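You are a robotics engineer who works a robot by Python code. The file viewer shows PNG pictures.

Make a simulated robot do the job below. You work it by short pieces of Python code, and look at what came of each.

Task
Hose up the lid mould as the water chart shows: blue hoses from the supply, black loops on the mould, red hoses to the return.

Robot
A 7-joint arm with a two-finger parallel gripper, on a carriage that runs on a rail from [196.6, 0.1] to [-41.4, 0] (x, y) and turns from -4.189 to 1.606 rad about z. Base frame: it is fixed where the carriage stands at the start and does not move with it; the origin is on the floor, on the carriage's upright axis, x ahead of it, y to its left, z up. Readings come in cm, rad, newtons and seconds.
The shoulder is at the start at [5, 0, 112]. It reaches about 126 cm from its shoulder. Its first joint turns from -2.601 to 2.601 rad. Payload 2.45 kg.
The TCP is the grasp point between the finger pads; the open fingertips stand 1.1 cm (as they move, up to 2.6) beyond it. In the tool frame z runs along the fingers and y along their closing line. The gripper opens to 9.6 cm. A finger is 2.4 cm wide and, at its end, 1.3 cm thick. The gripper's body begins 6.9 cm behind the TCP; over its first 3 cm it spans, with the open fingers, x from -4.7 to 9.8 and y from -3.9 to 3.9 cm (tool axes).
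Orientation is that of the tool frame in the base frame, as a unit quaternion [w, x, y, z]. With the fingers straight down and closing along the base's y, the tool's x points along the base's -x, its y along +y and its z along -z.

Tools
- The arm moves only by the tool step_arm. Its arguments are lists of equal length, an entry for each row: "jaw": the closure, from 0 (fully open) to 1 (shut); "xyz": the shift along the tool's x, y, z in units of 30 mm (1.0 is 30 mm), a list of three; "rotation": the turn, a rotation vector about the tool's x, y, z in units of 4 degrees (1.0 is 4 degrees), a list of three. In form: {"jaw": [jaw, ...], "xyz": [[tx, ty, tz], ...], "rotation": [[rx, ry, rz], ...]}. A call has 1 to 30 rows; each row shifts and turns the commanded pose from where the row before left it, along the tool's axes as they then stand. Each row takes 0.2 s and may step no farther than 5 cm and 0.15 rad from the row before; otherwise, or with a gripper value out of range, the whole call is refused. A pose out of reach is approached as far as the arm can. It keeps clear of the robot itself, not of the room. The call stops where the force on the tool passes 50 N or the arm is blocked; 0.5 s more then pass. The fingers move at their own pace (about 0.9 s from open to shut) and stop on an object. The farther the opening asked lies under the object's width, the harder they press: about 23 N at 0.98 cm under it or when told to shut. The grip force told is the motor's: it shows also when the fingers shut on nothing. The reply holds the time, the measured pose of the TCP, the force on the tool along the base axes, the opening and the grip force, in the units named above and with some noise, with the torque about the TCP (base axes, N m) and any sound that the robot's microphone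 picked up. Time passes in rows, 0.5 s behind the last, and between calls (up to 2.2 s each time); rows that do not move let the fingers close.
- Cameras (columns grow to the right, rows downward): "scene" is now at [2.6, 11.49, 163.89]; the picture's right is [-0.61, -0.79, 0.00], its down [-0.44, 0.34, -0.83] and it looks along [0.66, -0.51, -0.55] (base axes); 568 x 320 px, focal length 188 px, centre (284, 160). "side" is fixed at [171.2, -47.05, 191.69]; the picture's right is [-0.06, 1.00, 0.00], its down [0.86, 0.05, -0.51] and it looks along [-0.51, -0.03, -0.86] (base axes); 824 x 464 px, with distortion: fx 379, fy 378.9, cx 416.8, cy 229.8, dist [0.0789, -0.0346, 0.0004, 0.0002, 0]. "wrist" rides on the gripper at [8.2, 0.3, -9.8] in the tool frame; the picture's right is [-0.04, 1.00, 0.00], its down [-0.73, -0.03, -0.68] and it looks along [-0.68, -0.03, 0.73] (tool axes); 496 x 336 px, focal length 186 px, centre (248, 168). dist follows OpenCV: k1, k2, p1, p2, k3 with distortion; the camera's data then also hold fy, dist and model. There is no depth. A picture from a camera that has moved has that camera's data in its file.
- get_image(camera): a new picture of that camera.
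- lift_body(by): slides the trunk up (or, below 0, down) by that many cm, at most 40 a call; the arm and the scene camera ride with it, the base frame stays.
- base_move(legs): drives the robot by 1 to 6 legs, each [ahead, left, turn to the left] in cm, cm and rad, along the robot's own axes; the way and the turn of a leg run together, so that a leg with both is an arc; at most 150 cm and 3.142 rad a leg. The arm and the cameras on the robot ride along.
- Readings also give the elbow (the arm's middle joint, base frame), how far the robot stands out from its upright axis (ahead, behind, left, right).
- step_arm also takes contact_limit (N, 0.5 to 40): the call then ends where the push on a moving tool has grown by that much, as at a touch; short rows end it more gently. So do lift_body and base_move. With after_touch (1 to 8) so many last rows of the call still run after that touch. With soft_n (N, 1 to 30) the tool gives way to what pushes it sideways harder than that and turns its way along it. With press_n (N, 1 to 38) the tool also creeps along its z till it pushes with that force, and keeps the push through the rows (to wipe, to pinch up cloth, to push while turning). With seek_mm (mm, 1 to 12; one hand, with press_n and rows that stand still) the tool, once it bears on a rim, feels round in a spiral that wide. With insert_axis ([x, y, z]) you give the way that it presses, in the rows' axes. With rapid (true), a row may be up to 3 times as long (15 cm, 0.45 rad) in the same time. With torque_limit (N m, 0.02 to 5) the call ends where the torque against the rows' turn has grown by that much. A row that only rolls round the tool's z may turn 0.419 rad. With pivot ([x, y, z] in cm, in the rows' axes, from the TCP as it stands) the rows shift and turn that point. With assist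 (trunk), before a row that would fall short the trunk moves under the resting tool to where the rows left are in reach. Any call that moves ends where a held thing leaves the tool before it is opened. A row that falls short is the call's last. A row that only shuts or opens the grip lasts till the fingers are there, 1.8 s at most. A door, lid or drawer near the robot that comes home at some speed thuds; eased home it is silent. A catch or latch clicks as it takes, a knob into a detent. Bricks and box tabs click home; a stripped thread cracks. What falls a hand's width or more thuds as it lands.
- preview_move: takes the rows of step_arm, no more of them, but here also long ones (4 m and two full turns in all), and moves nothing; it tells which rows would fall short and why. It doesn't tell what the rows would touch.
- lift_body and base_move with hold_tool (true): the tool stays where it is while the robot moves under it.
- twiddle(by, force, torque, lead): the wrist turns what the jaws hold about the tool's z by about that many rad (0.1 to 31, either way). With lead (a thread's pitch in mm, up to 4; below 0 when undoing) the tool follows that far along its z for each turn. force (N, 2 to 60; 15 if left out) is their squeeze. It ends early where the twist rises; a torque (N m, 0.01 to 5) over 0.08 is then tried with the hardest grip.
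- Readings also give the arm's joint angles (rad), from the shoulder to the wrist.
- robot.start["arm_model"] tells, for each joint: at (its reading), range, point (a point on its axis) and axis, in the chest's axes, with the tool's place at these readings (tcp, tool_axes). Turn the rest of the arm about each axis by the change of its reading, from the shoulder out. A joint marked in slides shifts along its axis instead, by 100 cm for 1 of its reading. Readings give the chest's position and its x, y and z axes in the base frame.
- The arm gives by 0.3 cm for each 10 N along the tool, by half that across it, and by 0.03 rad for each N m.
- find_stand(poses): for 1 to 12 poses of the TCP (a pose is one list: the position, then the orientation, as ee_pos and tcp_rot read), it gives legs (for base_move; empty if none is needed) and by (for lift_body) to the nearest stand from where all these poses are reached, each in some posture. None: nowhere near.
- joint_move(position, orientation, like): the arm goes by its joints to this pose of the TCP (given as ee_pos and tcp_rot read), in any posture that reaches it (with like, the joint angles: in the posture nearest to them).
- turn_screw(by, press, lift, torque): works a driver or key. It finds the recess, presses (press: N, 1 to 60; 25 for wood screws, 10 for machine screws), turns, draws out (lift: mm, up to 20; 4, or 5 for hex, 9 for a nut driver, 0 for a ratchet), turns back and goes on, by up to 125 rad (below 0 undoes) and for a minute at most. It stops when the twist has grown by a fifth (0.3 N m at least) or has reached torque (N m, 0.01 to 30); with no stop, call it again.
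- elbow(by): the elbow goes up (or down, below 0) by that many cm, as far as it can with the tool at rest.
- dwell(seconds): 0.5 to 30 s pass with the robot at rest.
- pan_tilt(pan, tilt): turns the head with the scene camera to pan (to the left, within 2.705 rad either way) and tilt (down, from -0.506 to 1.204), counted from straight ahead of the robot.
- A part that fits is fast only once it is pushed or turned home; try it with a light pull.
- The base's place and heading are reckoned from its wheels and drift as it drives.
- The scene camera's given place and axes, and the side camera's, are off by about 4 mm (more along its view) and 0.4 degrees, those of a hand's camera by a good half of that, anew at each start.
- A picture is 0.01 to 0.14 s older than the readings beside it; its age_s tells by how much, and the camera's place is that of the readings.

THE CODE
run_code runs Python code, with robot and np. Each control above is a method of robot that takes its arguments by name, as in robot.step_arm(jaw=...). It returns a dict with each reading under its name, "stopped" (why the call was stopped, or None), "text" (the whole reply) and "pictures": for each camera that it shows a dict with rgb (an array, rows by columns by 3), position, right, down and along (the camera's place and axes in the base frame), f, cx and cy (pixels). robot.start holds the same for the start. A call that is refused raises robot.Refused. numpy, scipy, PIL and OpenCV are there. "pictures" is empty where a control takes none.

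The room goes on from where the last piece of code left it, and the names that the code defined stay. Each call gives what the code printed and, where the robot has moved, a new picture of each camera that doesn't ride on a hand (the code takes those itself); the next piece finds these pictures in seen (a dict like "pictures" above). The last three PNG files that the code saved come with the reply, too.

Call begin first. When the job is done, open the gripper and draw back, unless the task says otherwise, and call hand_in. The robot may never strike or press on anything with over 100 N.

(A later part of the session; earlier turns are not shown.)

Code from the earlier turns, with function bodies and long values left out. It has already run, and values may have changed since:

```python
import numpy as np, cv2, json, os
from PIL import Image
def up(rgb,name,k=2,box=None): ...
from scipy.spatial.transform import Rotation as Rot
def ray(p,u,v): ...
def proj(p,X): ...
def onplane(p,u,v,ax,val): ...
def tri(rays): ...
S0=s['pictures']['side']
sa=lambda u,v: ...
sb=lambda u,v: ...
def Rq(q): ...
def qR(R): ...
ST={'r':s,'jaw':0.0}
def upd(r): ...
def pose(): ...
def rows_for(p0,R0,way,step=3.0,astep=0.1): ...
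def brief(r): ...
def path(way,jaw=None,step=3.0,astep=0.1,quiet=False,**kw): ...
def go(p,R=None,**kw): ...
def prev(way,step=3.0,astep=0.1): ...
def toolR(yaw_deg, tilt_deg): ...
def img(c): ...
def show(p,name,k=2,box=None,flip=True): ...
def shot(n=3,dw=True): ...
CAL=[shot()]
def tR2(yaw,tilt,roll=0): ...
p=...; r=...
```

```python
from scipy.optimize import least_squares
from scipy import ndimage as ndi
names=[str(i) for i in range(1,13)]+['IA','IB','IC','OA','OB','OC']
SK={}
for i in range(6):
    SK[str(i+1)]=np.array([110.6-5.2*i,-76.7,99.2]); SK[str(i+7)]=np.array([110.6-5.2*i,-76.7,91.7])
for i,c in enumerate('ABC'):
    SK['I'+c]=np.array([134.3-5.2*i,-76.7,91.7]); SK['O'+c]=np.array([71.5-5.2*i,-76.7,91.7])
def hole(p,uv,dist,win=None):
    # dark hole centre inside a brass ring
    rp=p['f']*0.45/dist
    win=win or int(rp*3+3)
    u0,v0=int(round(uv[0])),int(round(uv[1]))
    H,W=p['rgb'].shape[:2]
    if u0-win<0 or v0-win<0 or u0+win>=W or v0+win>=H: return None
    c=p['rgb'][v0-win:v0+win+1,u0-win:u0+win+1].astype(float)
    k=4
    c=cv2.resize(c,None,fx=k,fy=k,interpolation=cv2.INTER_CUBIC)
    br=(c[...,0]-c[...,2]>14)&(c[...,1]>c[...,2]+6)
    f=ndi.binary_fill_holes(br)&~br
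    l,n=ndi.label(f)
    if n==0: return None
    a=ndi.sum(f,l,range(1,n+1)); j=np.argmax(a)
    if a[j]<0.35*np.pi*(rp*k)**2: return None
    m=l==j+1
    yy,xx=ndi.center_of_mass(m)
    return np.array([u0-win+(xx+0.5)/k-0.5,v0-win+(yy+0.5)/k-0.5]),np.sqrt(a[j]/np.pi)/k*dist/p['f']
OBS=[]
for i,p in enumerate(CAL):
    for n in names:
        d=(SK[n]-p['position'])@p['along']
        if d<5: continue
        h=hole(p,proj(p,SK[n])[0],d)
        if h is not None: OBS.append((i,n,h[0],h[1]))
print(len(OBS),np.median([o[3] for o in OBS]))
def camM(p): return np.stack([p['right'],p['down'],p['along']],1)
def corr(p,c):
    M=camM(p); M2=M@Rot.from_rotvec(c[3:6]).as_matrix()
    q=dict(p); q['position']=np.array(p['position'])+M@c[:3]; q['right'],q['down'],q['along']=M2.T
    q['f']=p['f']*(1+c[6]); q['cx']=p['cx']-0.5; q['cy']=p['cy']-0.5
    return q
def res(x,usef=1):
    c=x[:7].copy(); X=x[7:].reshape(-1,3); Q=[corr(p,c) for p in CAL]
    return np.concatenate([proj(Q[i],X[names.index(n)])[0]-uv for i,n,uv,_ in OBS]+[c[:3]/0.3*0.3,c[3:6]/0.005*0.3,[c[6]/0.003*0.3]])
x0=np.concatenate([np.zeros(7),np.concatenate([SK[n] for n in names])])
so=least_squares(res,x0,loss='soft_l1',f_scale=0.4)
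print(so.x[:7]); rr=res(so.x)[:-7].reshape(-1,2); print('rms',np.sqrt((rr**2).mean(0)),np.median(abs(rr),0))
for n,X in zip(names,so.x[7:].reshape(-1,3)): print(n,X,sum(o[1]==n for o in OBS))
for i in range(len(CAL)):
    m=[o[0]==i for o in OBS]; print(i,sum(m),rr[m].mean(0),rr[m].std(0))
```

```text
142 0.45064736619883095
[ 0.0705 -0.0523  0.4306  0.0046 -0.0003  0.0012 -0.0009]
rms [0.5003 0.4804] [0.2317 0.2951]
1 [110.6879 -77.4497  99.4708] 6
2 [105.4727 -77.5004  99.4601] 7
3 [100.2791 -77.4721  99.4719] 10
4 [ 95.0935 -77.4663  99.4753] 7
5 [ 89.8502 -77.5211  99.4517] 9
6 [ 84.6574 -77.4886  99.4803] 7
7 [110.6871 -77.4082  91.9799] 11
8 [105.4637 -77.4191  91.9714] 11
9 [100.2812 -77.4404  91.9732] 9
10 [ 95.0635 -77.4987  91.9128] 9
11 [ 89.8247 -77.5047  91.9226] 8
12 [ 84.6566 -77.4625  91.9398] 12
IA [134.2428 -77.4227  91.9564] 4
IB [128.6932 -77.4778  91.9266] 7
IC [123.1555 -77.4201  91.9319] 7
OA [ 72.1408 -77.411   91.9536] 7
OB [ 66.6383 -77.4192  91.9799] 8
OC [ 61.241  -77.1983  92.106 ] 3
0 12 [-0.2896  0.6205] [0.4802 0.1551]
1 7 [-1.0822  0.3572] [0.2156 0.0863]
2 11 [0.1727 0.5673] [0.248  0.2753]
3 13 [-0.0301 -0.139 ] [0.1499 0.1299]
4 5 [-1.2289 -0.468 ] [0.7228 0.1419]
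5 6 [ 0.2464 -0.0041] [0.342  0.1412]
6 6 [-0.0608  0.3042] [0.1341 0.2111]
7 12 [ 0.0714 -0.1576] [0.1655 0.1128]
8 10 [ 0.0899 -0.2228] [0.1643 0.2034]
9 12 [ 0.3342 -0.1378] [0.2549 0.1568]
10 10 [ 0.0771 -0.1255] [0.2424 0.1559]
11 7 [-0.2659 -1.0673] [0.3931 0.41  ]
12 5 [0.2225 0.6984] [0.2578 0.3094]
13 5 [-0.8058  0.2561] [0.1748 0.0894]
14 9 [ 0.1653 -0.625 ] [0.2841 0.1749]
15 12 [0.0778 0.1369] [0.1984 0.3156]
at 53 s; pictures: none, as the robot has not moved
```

```python
def grid(g):
    cx,y,zl,zu,yaw=g
    D={}
    for i in range(6):
        D[str(i+1)]=[13-5.2*i,0,zu]; D[str(i+7)]=[13-5.2*i,0,zl]
    for i,c in enumerate('ABC'):
        D['I'+c]=[36.5-5.5*i,0,zl]; D['O'+c]=[-25.5-5.5*i,0,zl]
    return {n:np.array([cx+v[0],y+yaw*v[0],v[2]]) for n,v in D.items()}
def mk(tp,tR,mount,f=185.7):
    M=tR.as_matrix()@Rot.from_rotvec(mount[3:6]).as_matrix()@M0
    return dict(position=tp+tR.apply(mount[:3]),right=M[:,0],down=M[:,1],along=M[:,2],f=f,cx=247.5,cy=167.5)
M0=Rot.from_matrix(np.array([p['tR'].inv().as_matrix()@camM(p) for p in CAL])).mean().as_matrix()
t0=np.mean([p['tR'].inv().apply(p['position']-p['tp']) for p in CAL],0); print(M0,t0)
def tcp_from_cam(p):
    R=Rot.from_matrix(camM(p)@M0.T); return p['position']-R.apply(t0),R
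TGT=[([97.5,-68,101],(-90,30)),([97.5,-71,96],(-90,30)),([108,-71,96],(-90,30)),([108,-71,102],(-90,30)),([118,-70,96],(-110,30)),([129,-71,96],(-90,30)),([122,-68,99],(-65,20)),
            ([100,-69,100],(-90,25,20)),([95,-69,100],(-90,25,-20)),([87,-71,102],(-90,30)),([87,-71,96],(-90,30)),([77,-70,96],(-70,30)),([66,-71,96],(-90,30)),([72,-68,99],(-115,20)),([97.5,-70,96],(-90,45)),([97.5,-66,100],(-90,10))]
N=len(CAL)
def res2(x):
    m=x[:6];G=grid(x[6:11]);e=x[11:].reshape(N,6);out=[];Q=[];pri=[]
    for i,p in enumerate(CAL):
        a,Ra=tcp_from_cam(p)
        Q.append(mk((a+p['tp'])/2+e[i,:3],Ra*Rot.from_rotvec(e[i,3:]),m))
    return np.concatenate([(proj(Q[i],G[n])[0]-uv)/0.2 for i,n,uv,_ in OBS]+[(e[:,:3]/0.07).ravel(),(e[:,3:]/0.002).ravel(),(m[:3]-t0)/0.3,m[3:]/0.005])
so=least_squares(res2,np.concatenate([t0,np.zeros(3),[97.67,-77.46,91.95,99.47,0],np.zeros(6*N)]),loss='soft_l1')
print(so.x[:11]); print('rms px',np.sqrt((res2(so.x)[:2*len(OBS)]**2).mean())*0.2)
MOUNT=so.x[:6].copy(); SK=grid(so.x[6:11]); e=so.x[11:].reshape(N,6)
for i,p in enumerate(CAL):
    a,Ra=tcp_from_cam(p); t=(a+p['tp'])/2+e[i,:3]
    print(i,'tcp-true',(p['tp']-t).round(2),'cam-true',(a-t).round(2),'cmd-true',(TGT[i][0]-t).round(2),np.degrees(e[i,3:]).round(2))
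```

```text
[[-0.0394 -0.7335 -0.6786]
 [ 0.9992 -0.0293 -0.0264]
 [-0.0005 -0.6791  0.7341]] [ 8.1617  0.2637 -9.7031]
[  8.0273   0.2525  -9.3754  -0.0015   0.0007   0.0005  97.6265 -77.3441  92.006   99.5089   0.0009]
rms px 0.06977126235119753
0 tcp-true [-0.01 -0.19 -0.15] cam-true [ 0.04  0.09 -0.03] cmd-true [-0.06 -0.07  0.04] [ 0.01  0.   -0.01]
1 tcp-true [-0.01  0.   -0.07] cam-true [ 0.13  0.03 -0.04] cmd-true [-0.02 -0.09 -0.2 ] [-0.01 -0.02 -0.1 ]
2 tcp-true [0.05 0.1  0.07] cam-true [-0.03 -0.06 -0.09] cmd-true [ 0.05 -0.08 -0.12] [ 0.08 -0.02 -0.04]
3 tcp-true [-0.03 -0.16 -0.09] cam-true [-0.01 -0.09 -0.03] cmd-true [0.06 0.09 0.09] [0.   0.02 0.  ]
4 tcp-true [-0.04  0.07 -0.1 ] cam-true [0.15 0.02 0.06] cmd-true [-0.09 -0.11 -0.13] [0.02 0.   0.06]
5 tcp-true [ 0.05  0.01 -0.03] cam-true [-0.03 -0.05 -0.04] cmd-true [ 0.09  0.12 -0.09] [-0.03 -0.02  0.03]
6 tcp-true [-0.04 -0.01  0.12] cam-true [-0.01 -0.02 -0.03] cmd-true [ 0.08 -0.   -0.04] [-0.05 -0.01  0.03]
7 tcp-true [0.02 0.04 0.08] cam-true [-0.02 -0.04 -0.  ] cmd-true [-0.15 -0.15  0.06] [-0.05  0.03 -0.03]
8 tcp-true [ 0.01  0.05 -0.  ] cam-true [0.01 0.02 0.07] cmd-true [0.   0.11 0.21] [0.05 0.01 0.01]
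9 tcp-true [0.02 0.08 0.09] cam-true [-0.1  -0.04 -0.  ] cmd-true [0.04 0.02 0.04] [ 0.09 -0.01  0.08]
10 tcp-true [-0.05  0.08 -0.04] cam-true [-0.03  0.   -0.01] cmd-true [0.01 0.06 0.02] [-0.   -0.01 -0.06]
11 tcp-true [ 0.18  0.11 -0.06] cam-true [-0.06  0.03  0.15] cmd-true [ 0.    0.01 -0.04] [-0.02 -0.02  0.02]
12 tcp-true [ 0.01 -0.05  0.16] cam-true [-0.03 -0.03 -0.11] cmd-true [ 0.19  0.2  -0.05] [ 0.    0.03 -0.02]
13 tcp-true [-0.11 -0.01  0.02] cam-true [ 0.07 -0.   -0.01] cmd-true [0.08 0.08 0.13] [ 0.01 -0.01  0.01]
14 tcp-true [-0.08 -0.08 -0.01] cam-true [-0.01  0.06  0.04] cmd-true [-0.25 -0.26 -0.01] [-0.01  0.   -0.05]
15 tcp-true [ 0.01 -0.01  0.02] cam-true [-0.02 -0.06 -0.01] cmd-true [-0.07  0.04 -0.14] [-0.09  0.02  0.06]
at 53 s; pictures: none, as the robot has not moved
```

```python
np.set_printoptions(precision=2,suppress=True,linewidth=150)
def fix(p):
    a,Ra=tcp_from_cam(p)
    tp=(a*0.6+p['tp']*0.4)
    q=mk(tp,Ra,MOUNT); q['rgb']=p['rgb']; q['tp']=tp; q['tR']=Ra; return q
def look(n=3): return fix(shot(n))
go([99.5,-69,88],toolR(-90,0))
A=look(); show(A,'a.png',3)
go([103,-69.5,88],toolR(-90,25))
B=look(); show(B,'b.png',3)
```

```text
pos [99.66, -68.86, 87.87] q [0.0, 0.708, 0.706, 0.001] F [-0.3, 0.8, 0.2] T [-0.01, -0.01, -0.02] w 9.61 g 0.1 stop None
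   >> joints allow a turn about the tool's z of: [2.967, -2.967]
pos [102.73, -69.69, 88.07] q [0.153, 0.691, 0.689, -0.155] F [-0.8, 0.3, -0.5] T [0.0, 0.03, 0.01] w 9.61 g 0.1 stop None
   >> joints allow a turn about the tool's z of: [2.793, -3.142]
at 57 s; pictures: scene, side, a.png, b.png
```

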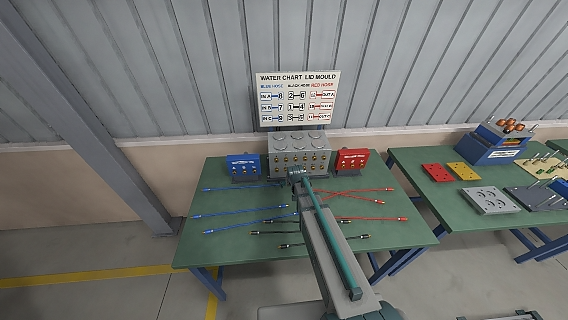

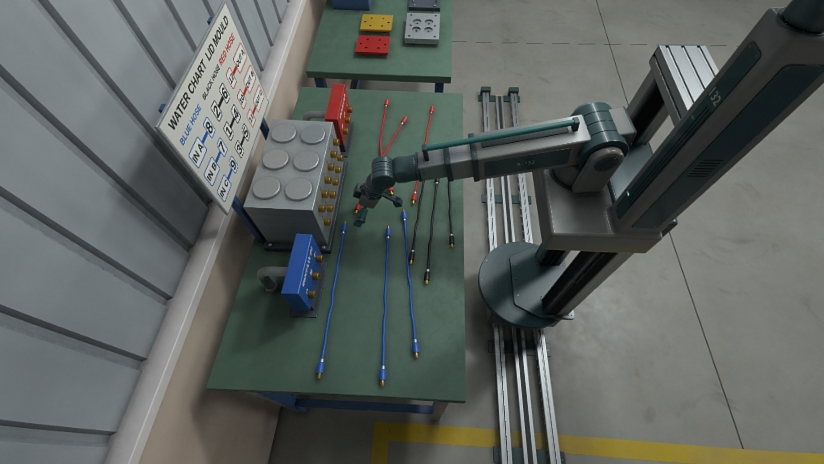

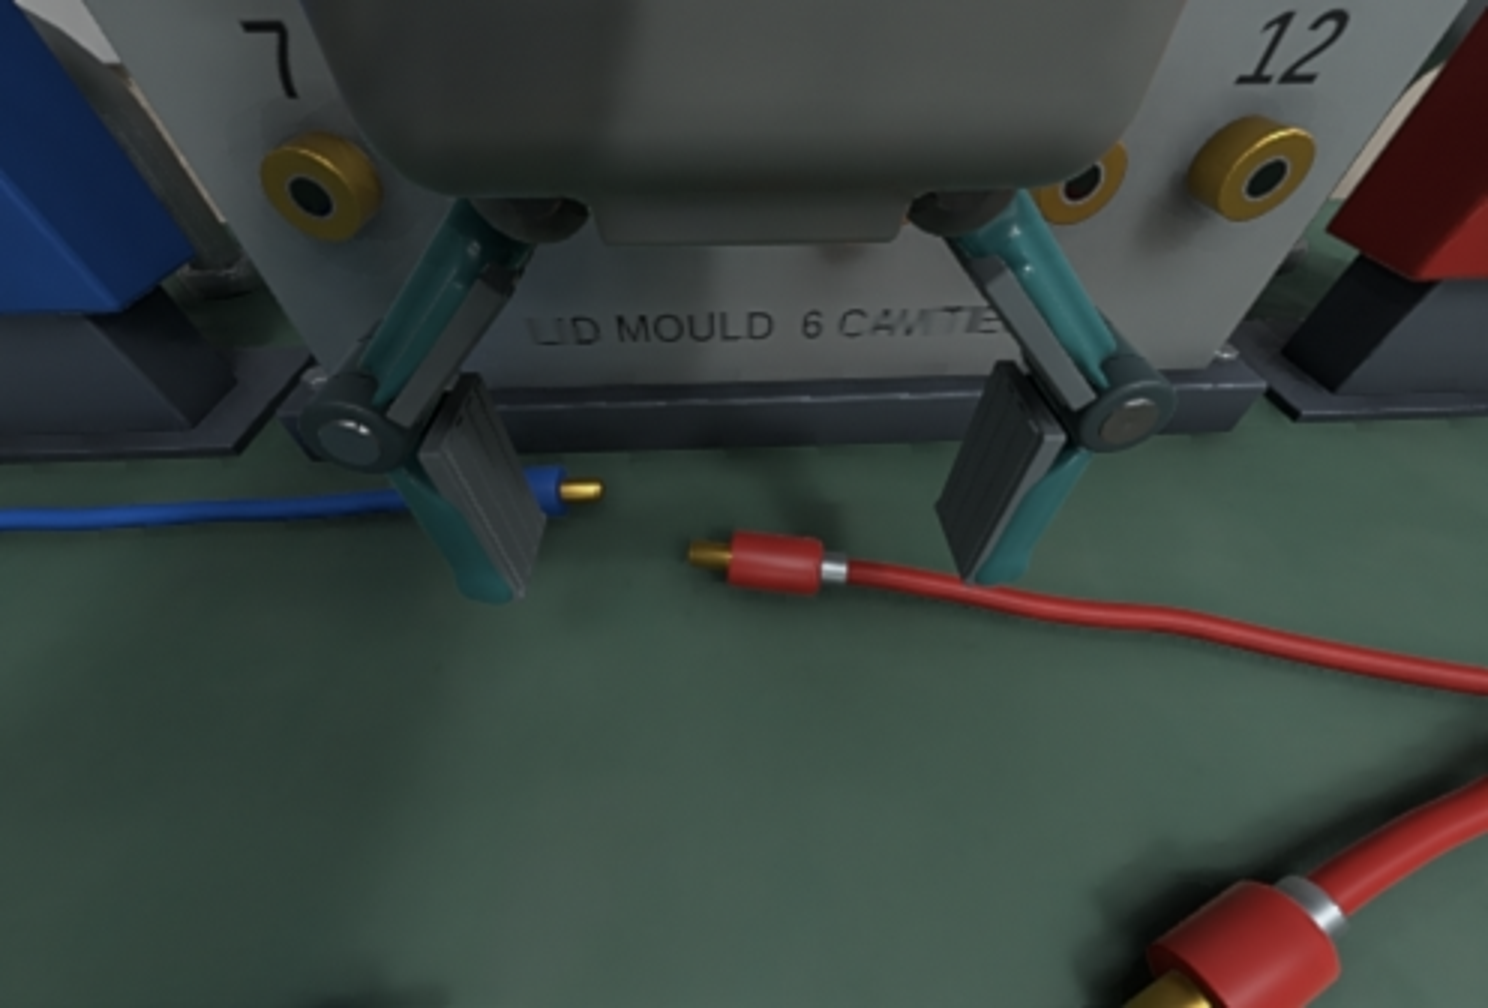

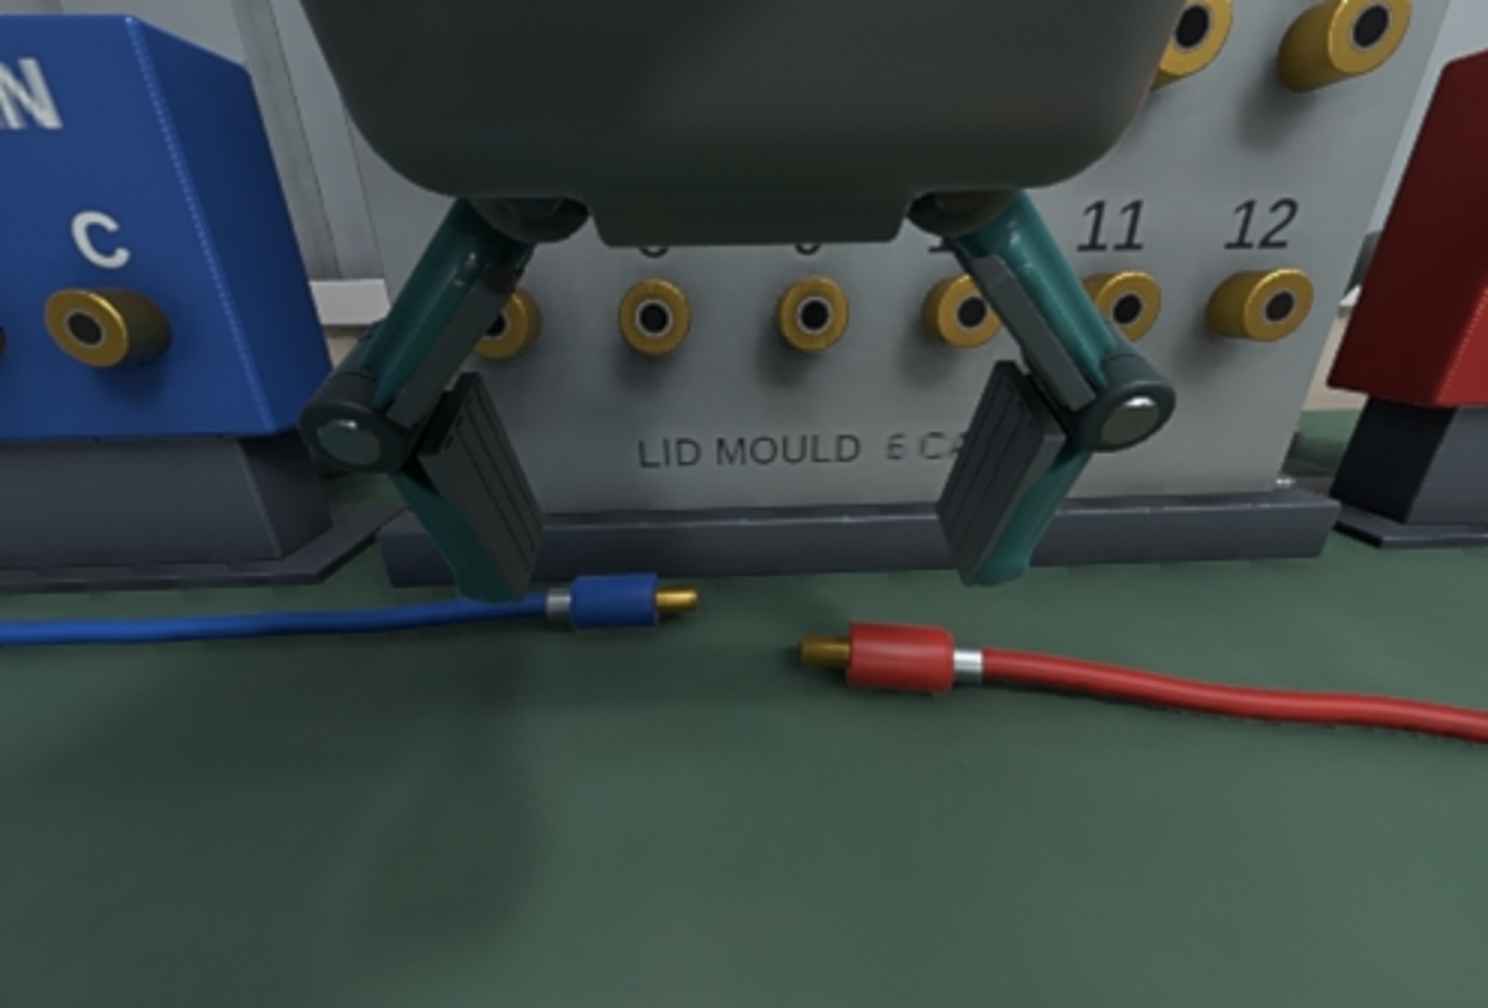

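```python
def D(U,V,k=3): return ((496*k-U)/k-0.5,(336*k-V)/k-0.5)
def pnp(p,verbose=False):
    # refine the camera pose with the socket holes in view
    ob=[]
    for n in names:
        d=(SK[n]-p['position'])@p['along']
        if d<5: continue
        uv=proj(p,SK[n])[0]
        h=hole(p,uv,d)
        if h is not None and np.linalg.norm(h[0]-uv)<p['f']*0.5/d and 0.36<h[1]<0.58: ob.append((n,h[0]))
    if not ob: return p,[]
    def f(e):
        q=mk(p['tp']+e[:3],p['tR']*Rot.from_rotvec(e[3:]),MOUNT)
        return np.concatenate([(proj(q,SK[n])[0]-uv)/0.15 for n,uv in ob]+[e[:3]/0.08,e[3:]/0.0012])
    e=least_squares(f,np.zeros(6),loss='soft_l1').x
    tp=p['tp']+e[:3];tR=p['tR']*Rot.from_rotvec(e[3:])
    q=mk(tp,tR,MOUNT); q['rgb']=p['rgb'];q['tp']=tp;q['tR']=tR
    if verbose: print('pnp',[n for n,_ in ob],e[:3],np.degrees(e[3:]),'rms',np.sqrt((f(e)[:-6]**2).mean())*0.15)
    return q,ob
A2,_=pnp(A,True);B2,_=pnp(B,True)
Wc=fix(CAL[0]);Wc,_=pnp(Wc,True)
for n,a,b,c in [('red tip',(689,552),(801,650),(653,932)),('red front',(731,558),(849,654),(686,936)),('red back',(821,567),(953,661),(762,946)),('red ferrule',(847,570),(982,665),(784,951)),('blue tip',(603,489),(698,599),(590,864)),('blue front',(560,491),(657,600),(557,866))]:
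    print(n,*tri([ray(A2,*D(*a)),ray(B2,*D(*b)),ray(Wc,*D(*c))]))
X=tri([ray(A2,*D(776,562)),ray(B2,*D(900,657))])[0]
for nm,a,b in [('sleeve',(900,624),(897,691)),('nipple',(825,637),(824,667)),('hose',(1010,652),(1008,683))]:
    d1=ray(B2,*D(*a))[1];d2=ray(B2,*D(*b))[1]; print(nm,np.arccos(d1@d2)*np.linalg.norm(X-B2['position']))
```

```text
pnp ['12'] [-0.02 -0.    0.1 ] [ 0.01 -0.01  0.  ] rms 0.010217301116783302
pnp ['8', '9', '12', 'IC'] [ 0.03 -0.02 -0.02] [-0.02  0.   -0.  ] rms 0.059110979575231135
pnp ['3', '4', '5', '7', '8', '9', '10', '11', '12', 'IC'] [-0.03  0.02  0.08] [-0.01 -0.   -0.03] rms 0.06397603630780625
red tip [101.21 -72.    82.93] [np.float64(0.057017856191165284), np.float64(0.05769557165871341), np.float64(0.0018727285672642975)]
red front [ 99.87 -71.69  82.99] [np.float64(0.023968454429394482), np.float64(0.08812193945139565), np.float64(0.06821929540312924)]
red back [ 97.01 -71.18  83.02] [np.float64(0.04585574737040042), np.float64(0.09521561916176245), np.float64(0.0607639378602442)]
red ferrule [ 96.2  -71.06  82.93] [np.float64(0.04699657268727175), np.float64(0.08217295357135693), np.float64(0.035348558795562875)]
blue tip [104.35 -75.03  82.93] [np.float64(0.06706237684981939), np.float64(0.03503143672106191), np.float64(0.03386838500205871)]
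blue front [105.76 -74.87  83.07] [np.float64(0.1282111351511515), np.float64(0.0659544441845196), np.float64(0.07240470403014905)]
sleeve 1.871186503311773
nipple 0.8601659877598944
hose 0.8160753770888173
at 57 s; pictures: none, as the robot has not moved
```

```python
def grip(j,n=1):
    ST['jaw']=j
    return upd(robot.step_arm(jaw=[j]*n,xyz=[[0,0,0]]*n,rotation=[[0,0,0]]*n))
go([113,-69,88],toolR(-90,25))
for j in (0.55,0.65,0.8):
    r=grip(j); print(j,r['gripper_width'])
G=look(); show(G,'a.png',3)
r=go([113,-69,84.2],toolR(-90,25),step=0.2,contact_limit=3)
r=upd(robot.dwell(seconds=0.5)); brief(r)
G2=look(); G2,_=pnp(G2,True); print(G2['tp'])
go([113,-69,90],toolR(-90,25))
for nm,a,b in [('b1',(616,662),(537,1135)),('b2',(745,677),(727,1157)),('b3',(790,627),(829,1073)),('k1',(862,478),(814,794)),('k2',(893,520),(859,853)),('k3',(925,438),(935,743)),('r1',(741,296),(757,583)),('r2',(800,348),(647,640)),('r3',(878,314),(819,613))]:
    a=onplane(S0,140+a[0]/3,a[1]/3,2,82.95);b=onplane(S0,140+b[0]/3,b[1]/3,2,82.95); print(nm,a,b,np.linalg.norm(a-b))
```

```text
pos [113.18, -68.92, 88.05] q [0.152, 0.69, 0.691, -0.152] F [0.7, -0.5, 0.1] T [0.03, -0.02, -0.01] w 9.61 g 0.0 stop None
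   >> joints allow a turn about the tool's z of: [2.618, -3.316]
0.55 4.35
0.65 3.37
0.8 1.89
pos [112.96, -68.92, 84.89] q [0.153, 0.69, 0.691, -0.152] F [0.5, -0.2, 1.2] T [-0.01, -0.01, -0.01] w 1.89 g 0.1 stop stopped in row 18: the force on the tool changed by as much as was asked; the commanded pose now lies on the row's line, as far along as the tool got
   >> joints allow a turn about the tool's z of: [2.618, -3.316] | stopped in row 18: the force on the tool changed by as much as was asked; the commanded pose now lies on the row's line, as far along as the tool got
pos [112.91, -68.88, 85.0] q [0.153, 0.69, 0.691, -0.152] F [0.0, 0.1, 0.0] T [0.0, -0.01, -0.02] w 1.89 g 0.0 stop None
   >> mean force: [-0.01, 0.08, 0.73]
pnp ['9', '10', 'IB', 'IC'] [-0.   -0.01 -0.06] [ 0.02  0.01 -0.01] rms 0.014807250171294625
[112.89 -68.95  84.9 ]
pos [112.92, -69.09, 89.93] q [0.153, 0.69, 0.691, -0.152] F [0.1, -0.2, -0.4] T [0.02, 0.03, -0.01] w 1.89 g 0.0 stop None
   >> joints allow a turn about the tool's z of: [2.618, -3.316]
b1 [104.45 -74.99  82.95] [154.27 -74.2   82.95] 49.82749010295282
b2 [105.6  -60.33  82.95] [155.25 -57.12  82.95] 49.75151424808423
b3 [ 98.6  -55.8   82.95] [147.68 -48.51  82.95] 49.61516184244195
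k1 [ 75.82 -48.49  82.95] [119.58 -51.7   82.95] 43.87705858068111
k2 [ 82.27 -44.43  82.95] [125.95 -46.67  82.95] 43.74271512869097
k3 [ 68.75 -40.76  82.95] [112.77 -39.02  82.95] 44.04653688215545
r1 [ 44.06 -66.64  82.95] [ 92.61 -60.14  82.95] 48.985260717896445
r2 [ 53.61 -57.79  82.95] [101.31 -71.93  82.95] 49.75550406262249
r3 [ 46.52 -47.56  82.95] [ 96.46 -52.59  82.95] 50.20008738494561
at 67 s; pictures: scene, side, a.png
```

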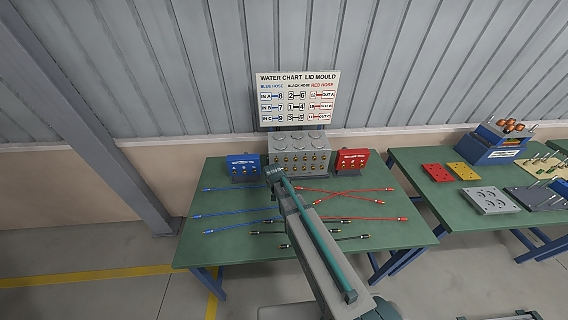

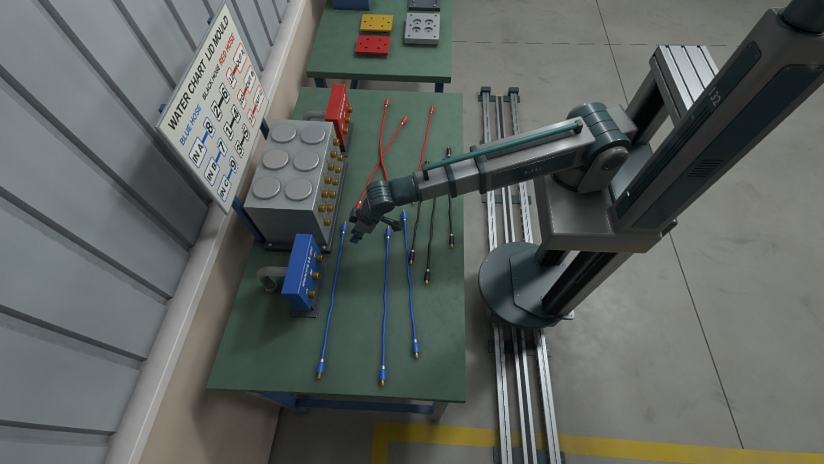

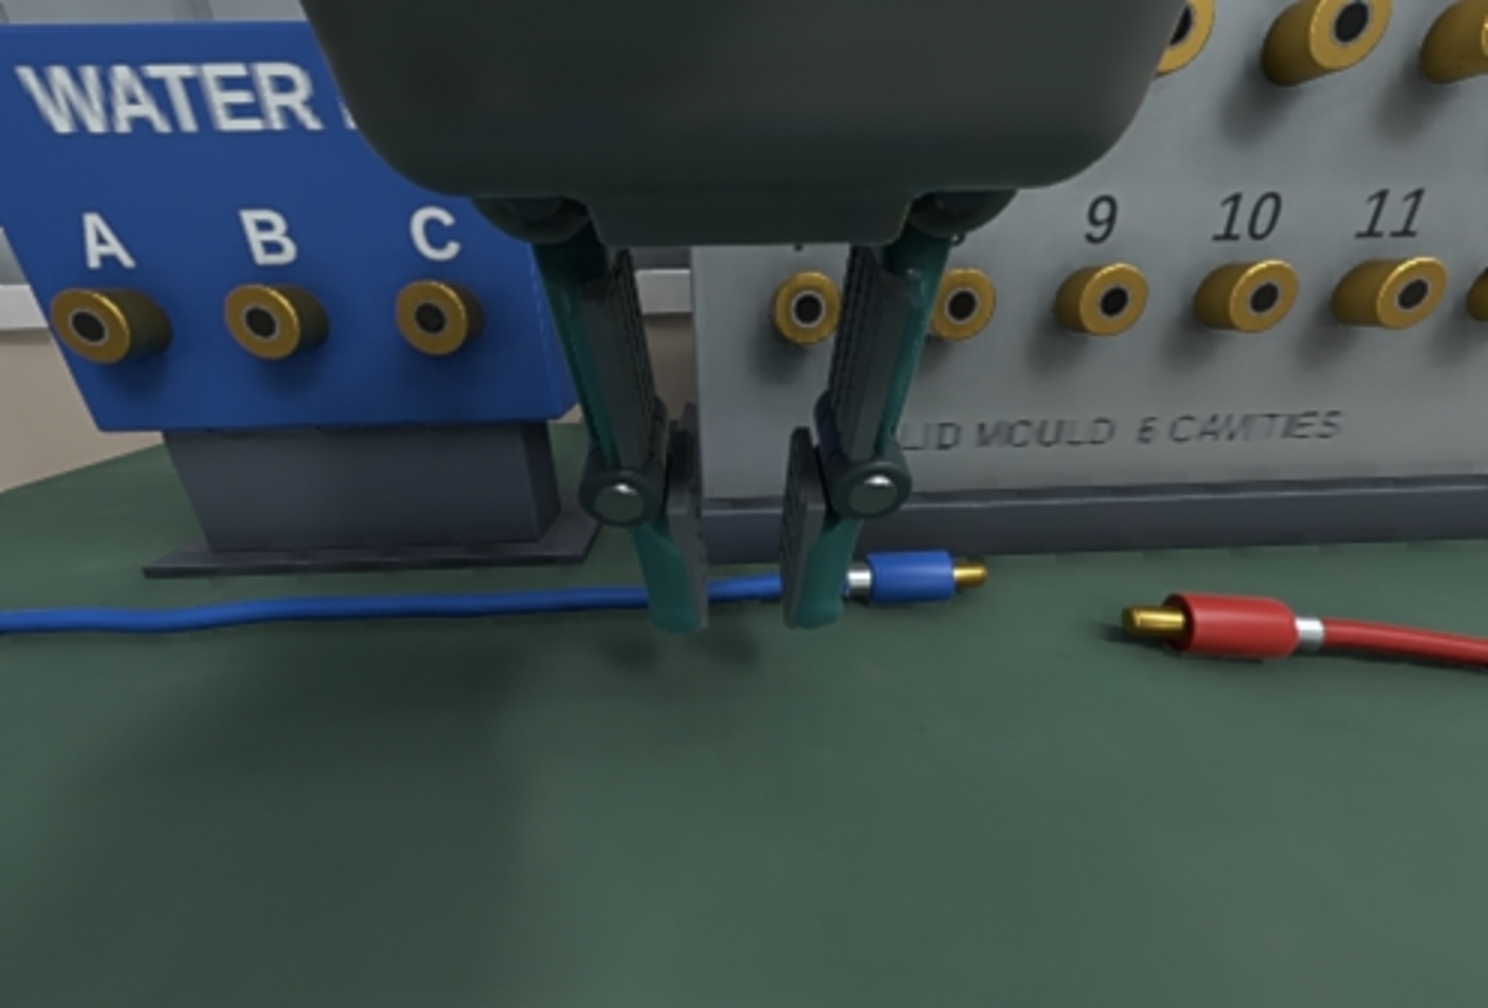

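```python
ZP=82.97; RS=0.93; LS=2.9; RN=0.41; LN=1.4; RF=0.5; LF=0.8
TH=np.linspace(0,2*np.pi,28,endpoint=False)
def axv(yaw,pitch=0): 
    y,p=np.radians(yaw),np.radians(pitch); return np.array([np.cos(y)*np.cos(p),np.sin(y)*np.cos(p),np.sin(p)])
def hull(p,F,a,prof):
    u=np.cross(a,[0,0,1.]);u/=np.linalg.norm(u);v=np.cross(a,u)
    ring=np.cos(TH)[:,None]*u+np.sin(TH)[:,None]*v
    uv=proj(p,np.concatenate([F+a*s_+ring*r for s_,r in prof]))
    return cv2.convexHull(uv.astype(np.float32))[:,0]
PROF={'n':[(0,RN),(LN-0.15,RN),(LN,RN-0.12)],'s':[(0,RS),(-LS+0.2,RS),(-LS,RS-0.18)],'f':[(-LS,RF),(-LS-LF,RF)]}
def classes(rgb,col):
    c=rgb.astype(float); sm=c.sum(2)+12; r,g,b=[(c[...,i]+4)/sm for i in range(3)]
    sg=lambda x:np.clip(x+0.5,0,1)
    brass=sg((r-b-0.12)/0.2)*sg((g-b-0.09)/0.12)
    if col=='b': sl=sg((b-g-0.12)/0.25)
    elif col=='r': sl=sg((r-g-0.17)/0.35)*(1-brass)
    else: sl=sg((0.035-(g-r))/0.05)*(1-brass)*sg((330-sm)/120)
    return brass,sl
def render(p,F,a,box,k=4):
    u0,v0,u1,v1=box; L=np.zeros(((v1-v0)*k,(u1-u0)*k),np.uint8)
    order=['n','s','f'] if (p['position']-F)@a<0 else ['f','s','n']
    if -LS<(p['position']-F)@a<0: order=['n','f','s']
    for nm in order:
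        h=(hull(p,F,a,PROF[nm])-[u0,v0]+0.5)*k-0.5
        cv2.fillConvexPoly(L,np.round(h*16).astype(np.int32),{'n':1,'s':2,'f':3}[nm],8,4)
    return [cv2.GaussianBlur(cv2.resize((L==i).astype(np.float32),(u1-u0,v1-v0),interpolation=cv2.INTER_AREA),(0,0),0.7) for i in(1,2,3)]
def boxfor(p,F,a,m):
    h=np.concatenate([hull(p,F,a,PROF[n]) for n in 'nsf'])
    return (max(0,int(h[:,0].min()-m)),max(0,int(h[:,1].min()-m)),min(496,int(h[:,0].max()+m)),min(336,int(h[:,1].max()+m)))
from scipy.optimize import minimize
def mkcost(p,col,F,a,m):
    box=boxfor(p,F,a,m); u0,v0,u1,v1=box
    br,sl=classes(p['rgb'][v0:v1,u0:u1],col)
    def cost(F,a):
        n,s_,f=render(p,F,a,box)
        return -(2*(n*(2*br-1)).sum()+(s_*(2*sl-1)).sum()+(0.5 if col!='k' else 0)*(f*(1-2*sl)).sum()*0.3)
    return cost
def fitplug(ps,col,F,yaw,coarse=True):
    F=np.array([F[0],F[1],ZP]); x=np.array([F[0],F[1],yaw/20])
    cs=[mkcost(p,col,F,axv(yaw),25 if coarse else 10) for p in ps]
    f=lambda x:sum(c(np.array([x[0],x[1],ZP]),axv(x[2]*20)) for c in cs)
    if coarse:
        cand=[x+[i,j,k_] for i in np.arange(-1.2,1.3,0.4) for j in np.arange(-1.2,1.3,0.4) for k_ in(-0.6,0,0.6)]
        x=min(cand,key=f)
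    for st in(0.3,0.1):
        x=minimize(f,x,method='Nelder-Mead',options=dict(initial_simplex=np.vstack([x,x+np.eye(3)*st]),xatol=0.005,fatol=0.05)).x
    return np.array([x[0],x[1],ZP]),x[2]*20
def overlay(p,F,a,name,m=45,k=7,extra=()):
    box=boxfor(p,F,a,m); u0,v0,u1,v1=box
    im=cv2.resize(p['rgb'][v0:v1,u0:u1],None,fx=k,fy=k,interpolation=cv2.INTER_CUBIC)
    im=(255*(im/255.)**0.75).astype(np.uint8).copy()
    for nm in 'nsf':
        h=(hull(p,F,a,PROF[nm])-[u0,v0]+0.5)*k-0.5
        cv2.polylines(im,[np.round(h).astype(np.int32)],True,(255,255,255),1,cv2.LINE_AA)
    for X in extra:
        c=(proj(p,X)[0]-[u0,v0]+0.5)*k-0.5; cv2.drawMarker(im,(int(c[0]),int(c[1])),(0,255,0),cv2.MARKER_CROSS,12,1)
    im=im[::-1,::-1]
    if name: Image.fromarray(im).save(name)
    return im
def side_by_side(ims,name):
    H=max(i.shape[0] for i in ims)
    Image.fromarray(np.concatenate([np.pad(i,((0,H-i.shape[0]),(0,6),(0,0))) for i in ims],1)).save(name)
F,yw=fitplug([A2,B2],'r',[99.87,-71.69],-10); print(F,yw)
side_by_side([overlay(A2,F,axv(yw),None,20),overlay(B2,F,axv(yw),None,20)],'a.png')
grip(0.55)
path([([120,-62,100],toolR(-80,15)),([148,-66,100],toolR(-20,5)),([152.5,-74,90],toolR(0,0))])
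L1=look(); F,yw=fitplug([L1],'b',[152.9,-74.2],0); print(F,yw); overlay(L1,F,axv(yw),'b.png')
```

```text
[ 99.82 -71.71  82.97] -10.499352507095288
pos [152.53, -74.01, 89.8] q [-0.001, 0.001, 1.0, 0.002] F [0.3, 0.3, 0.3] T [-0.02, 0.01, -0.01] w 4.31 g 0.1 stop None
   >> joints allow a turn about the tool's z of: [3.84, -2.094]
[152.82 -74.47  82.97] 0.7097887160050548
at 73 s; pictures: scene, side, a.png, b.png
```

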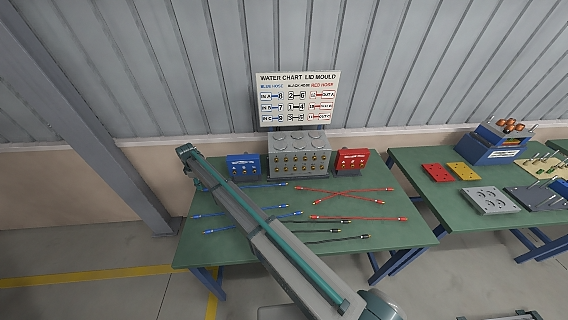

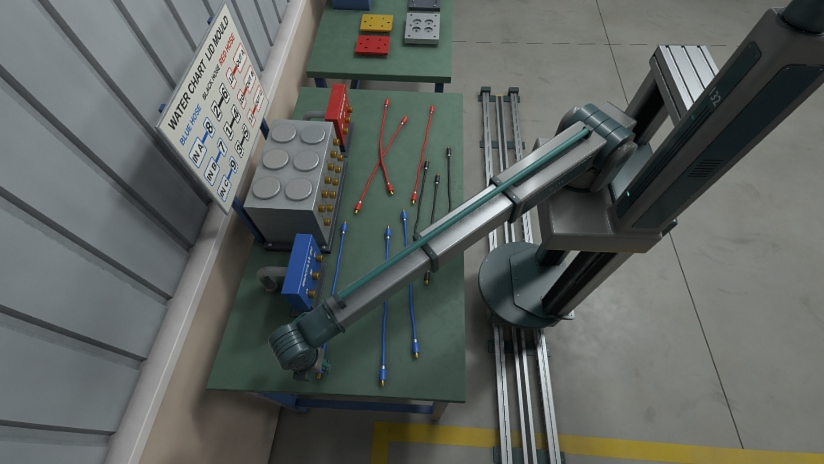

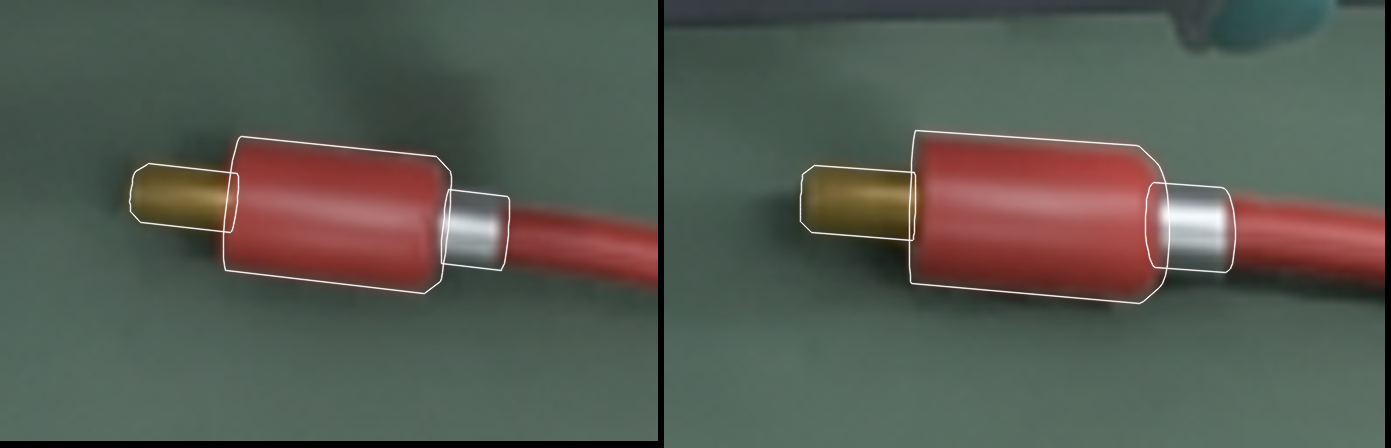

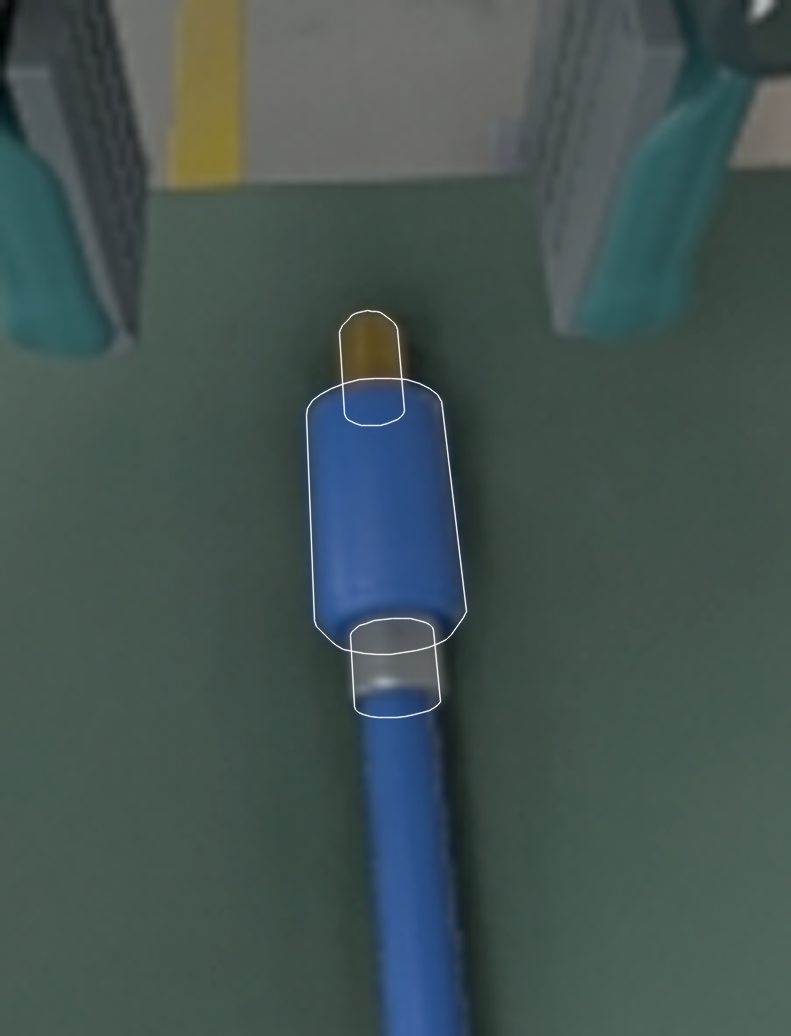

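```python
TILT=25; FF=2.55; ZG=85.05
def toD(uv,k=3): return np.stack([496*k-(uv[:,0]+0.5)*k,336*k-(uv[:,1]+0.5)*k],1)
TC=mk(np.zeros(3),Rot.identity(),MOUNT)
print(toD(proj(TC,[[1.2,0.95,2.6],[1.2,-0.95,2.6],[-1.2,0.95,2.6],[-1.2,-0.95,2.6],[1.2,4.8,1.1],[1.2,-4.8,1.1],[-1.2,4.8,1.1],[-1.2,-4.8,1.1]])))
def gpose(F,yw,dz=0): 
    p=F-FF*axv(yw); p[2]=ZG+dz; return p,toolR(yw,TILT)
def servo(p,R,n=2,tol=0.08,**kw):
    # correct with the averaged pose estimate
    for i in range(n):
        L=look(1)
        d=p-L['tp']; dR=R*L['tR'].inv()
        if np.linalg.norm(d)<tol and dR.magnitude()<0.005: break
        rel(d,dR,**kw)
def rel(d,dR=None,step=3.0,quiet=True,**kw):
    p0,R0=pose()
    return path([(p0+np.array(d,float),(dR*R0) if dR is not None else R0)],step=step,quiet=quiet,**kw)
go(*gpose(F,yw,3),step=1.5,astep=0.07,contact_limit=6)
L2=look(); F2,yw2=fitplug([L2],'b',F,yw,False); print(F2,yw2)
F,yw=fitplug([L1,L2],'b',F,yw,False); print(F,yw)
go(*gpose(F,yw,0.05),step=1.0,contact_limit=4)
L3=look(); print(L3['tp'],gpose(F,yw)[0]); print(fitplug([L3],'b',F,yw,False))
side_by_side([overlay(L2,F,axv(yw),None,k=5),overlay(L3,F,axv(yw),None,k=5)],'a.png')
```

```text
[[704.71 634.3 ]
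 [783.45 631.42]
 [705.42 554.93]
 [775.66 552.61]
 [525.16 606.04]
 [958.59 590.88]
 [547.05 523.11]
 [930.   511.15]]
pos [150.31, -74.64, 88.16] q [0.219, -0.007, 0.976, 0.003] F [-0.2, 0.0, -0.3] T [-0.03, 0.0, 0.0] w 4.31 g 0.1 stop None
   >> joints allow a turn about the tool's z of: [4.014, -1.745]
[152.81 -74.42  82.97] 1.413499984004987
[152.82 -74.45  82.97] 0.7450831713265527
pos [150.29, -74.41, 85.08] q [0.219, -0.007, 0.976, 0.003] F [0.0, -0.2, -0.5] T [0.02, -0.01, -0.01] w 4.31 g 0.0 stop None
   >> joints allow a turn about the tool's z of: [4.014, -1.745]
[150.17 -74.41  85.05] [150.27 -74.49  85.05]
(array([152.63, -74.45,  82.97]), np.float64(0.6239938759927699))
at 78 s; pictures: scene, side, a.png
```

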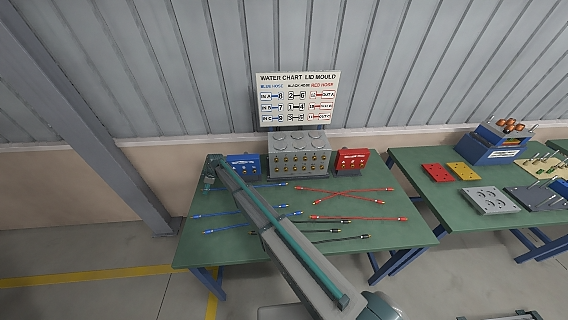

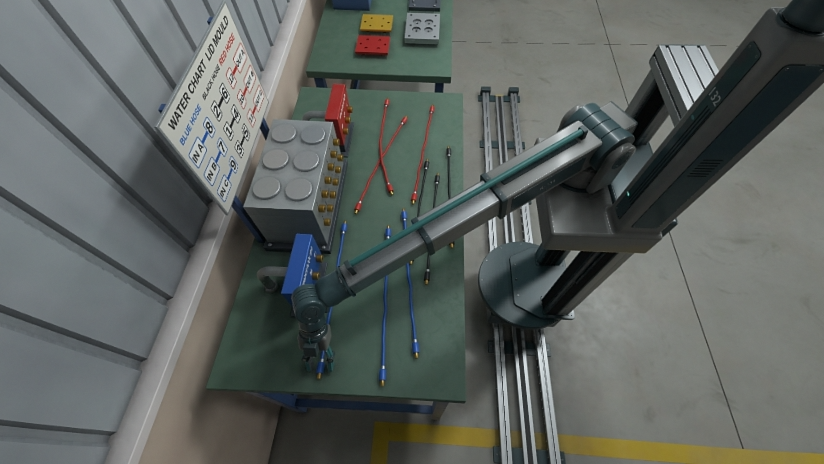

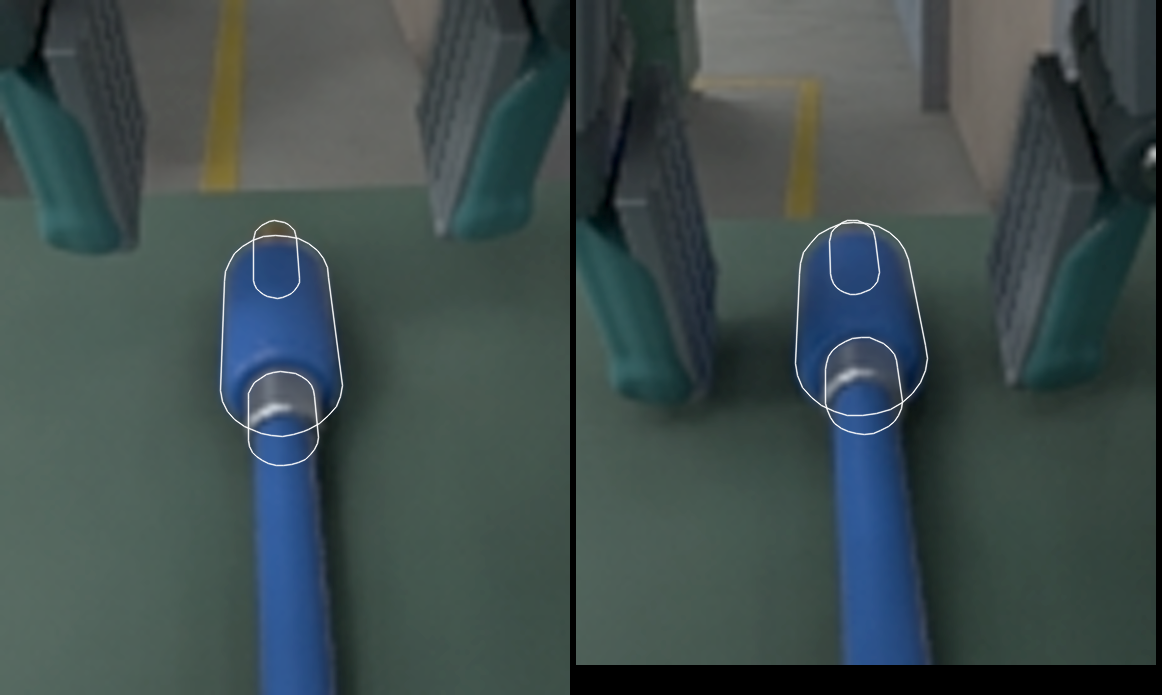

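```python
def inhand(p):
    q=dict(TC); q['rgb']=p['rgb']; return q
RG=toolR(0,TILT)
def levelcam(p):
    # camera in a frame with the TCP at the origin and the hand at yaw 0, tilt TILT
    q=mk(np.zeros(3),RG,MOUNT); q['rgb']=p['rgb']; return q
def crop(p,box=(205,95,290,175),k=7):
    im=cv2.resize(p['rgb'][box[1]:box[3],box[0]:box[2]],None,fx=k,fy=k,interpolation=cv2.INTER_CUBIC)
    return (255*(im/255.)**0.7).astype(np.uint8)[::-1,::-1]
r=grip(1.0); brief(r)
H0=look(); 
r=rel([0,0,6],step=1.5,quiet=False)
H1=look()
F0=np.array([2.55,0,-2.08])
side_by_side([overlay(levelcam(H0),F0,axv(0),None,25,8),overlay(levelcam(H1),F0,axv(0),None,25,8)],'a.png')
brief(ST['r'])
```

```text
pos [150.3, -74.41, 85.08] q [0.215, -0.006, 0.977, 0.003] F [0.1, -0.1, -0.6] T [0.03, 0.0, 0.01] w 1.77 g 22.8 stop None
   >> mean force: [-0.14, -0.32, -0.13] | joints allow a turn about the tool's z of: [4.014, -1.745]
pos [150.2, -74.3, 91.08] q [0.215, -0.006, 0.977, 0.003] F [0.3, 0.0, -1.3] T [-0.01, 0.0, 0.02] w 1.77 g 23.0 stop None
   >> joints allow a turn about the tool's z of: [4.014, -1.92]
pos [150.2, -74.31, 91.09] q [0.215, -0.006, 0.977, 0.003] F [-0.4, -0.9, -0.5] T [0.01, -0.04, 0.01] w 1.77 g 22.7 stop None
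   >> mean force: [-0.11, -0.33, -0.41]
at 81 s; pictures: scene, side, a.png
```

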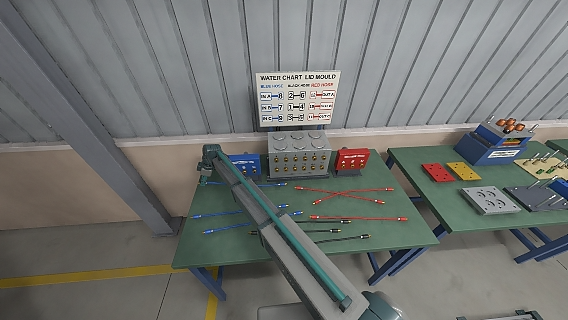

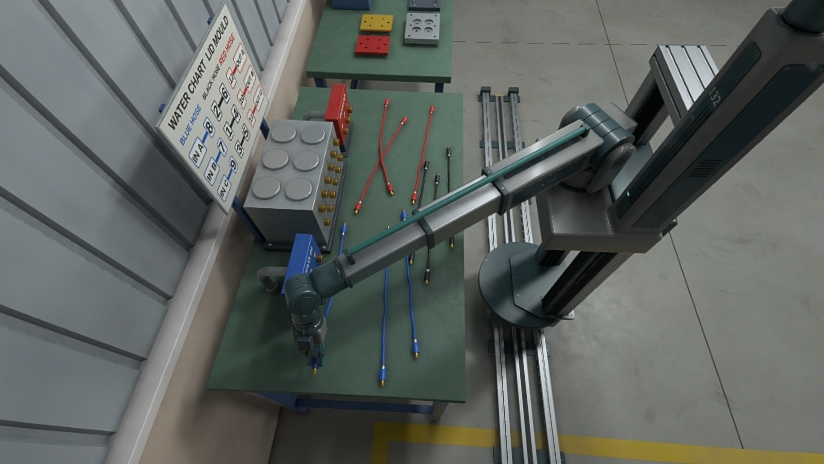

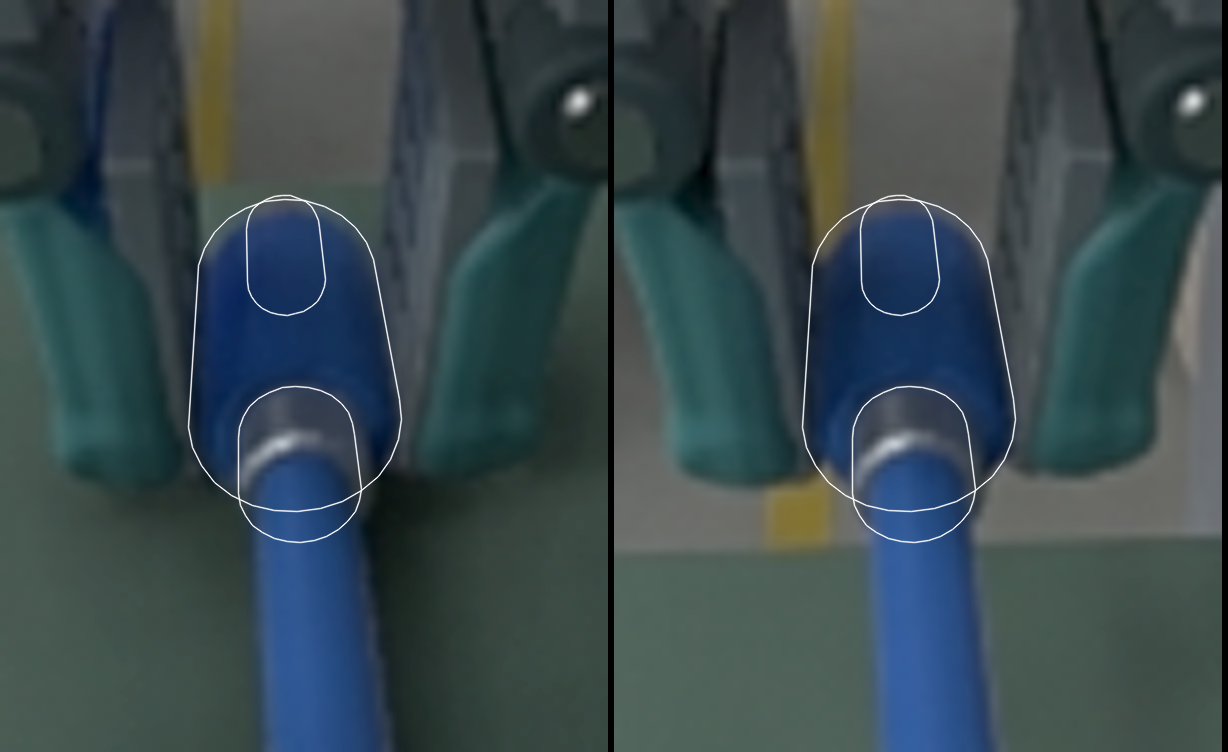

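```python
def sidepic(name='s.png',box=(240,70,480,410),k=4):
    p=robot.get_image(camera='side')['pictures']['side']; up(p['rgb'],name,k,box); return p
path([([148,-66,100],toolR(0,25)),([143,-55,108],toolR(0,25)),([138,-52,114],toolR(-20,25))],step=2)
sidepic();H=look(); show(H,'a.png',2)
```

```text
pos [138.1, -51.96, 113.92] q [0.216, 0.168, 0.961, -0.037] F [0.4, 0.3, -1.1] T [-0.02, -0.03, 0.02] w 1.77 g 22.9 stop None
   >> joints allow a turn about the tool's z of: [3.491, -2.443]
at 87 s; pictures: scene, side, s.png, a.png
```

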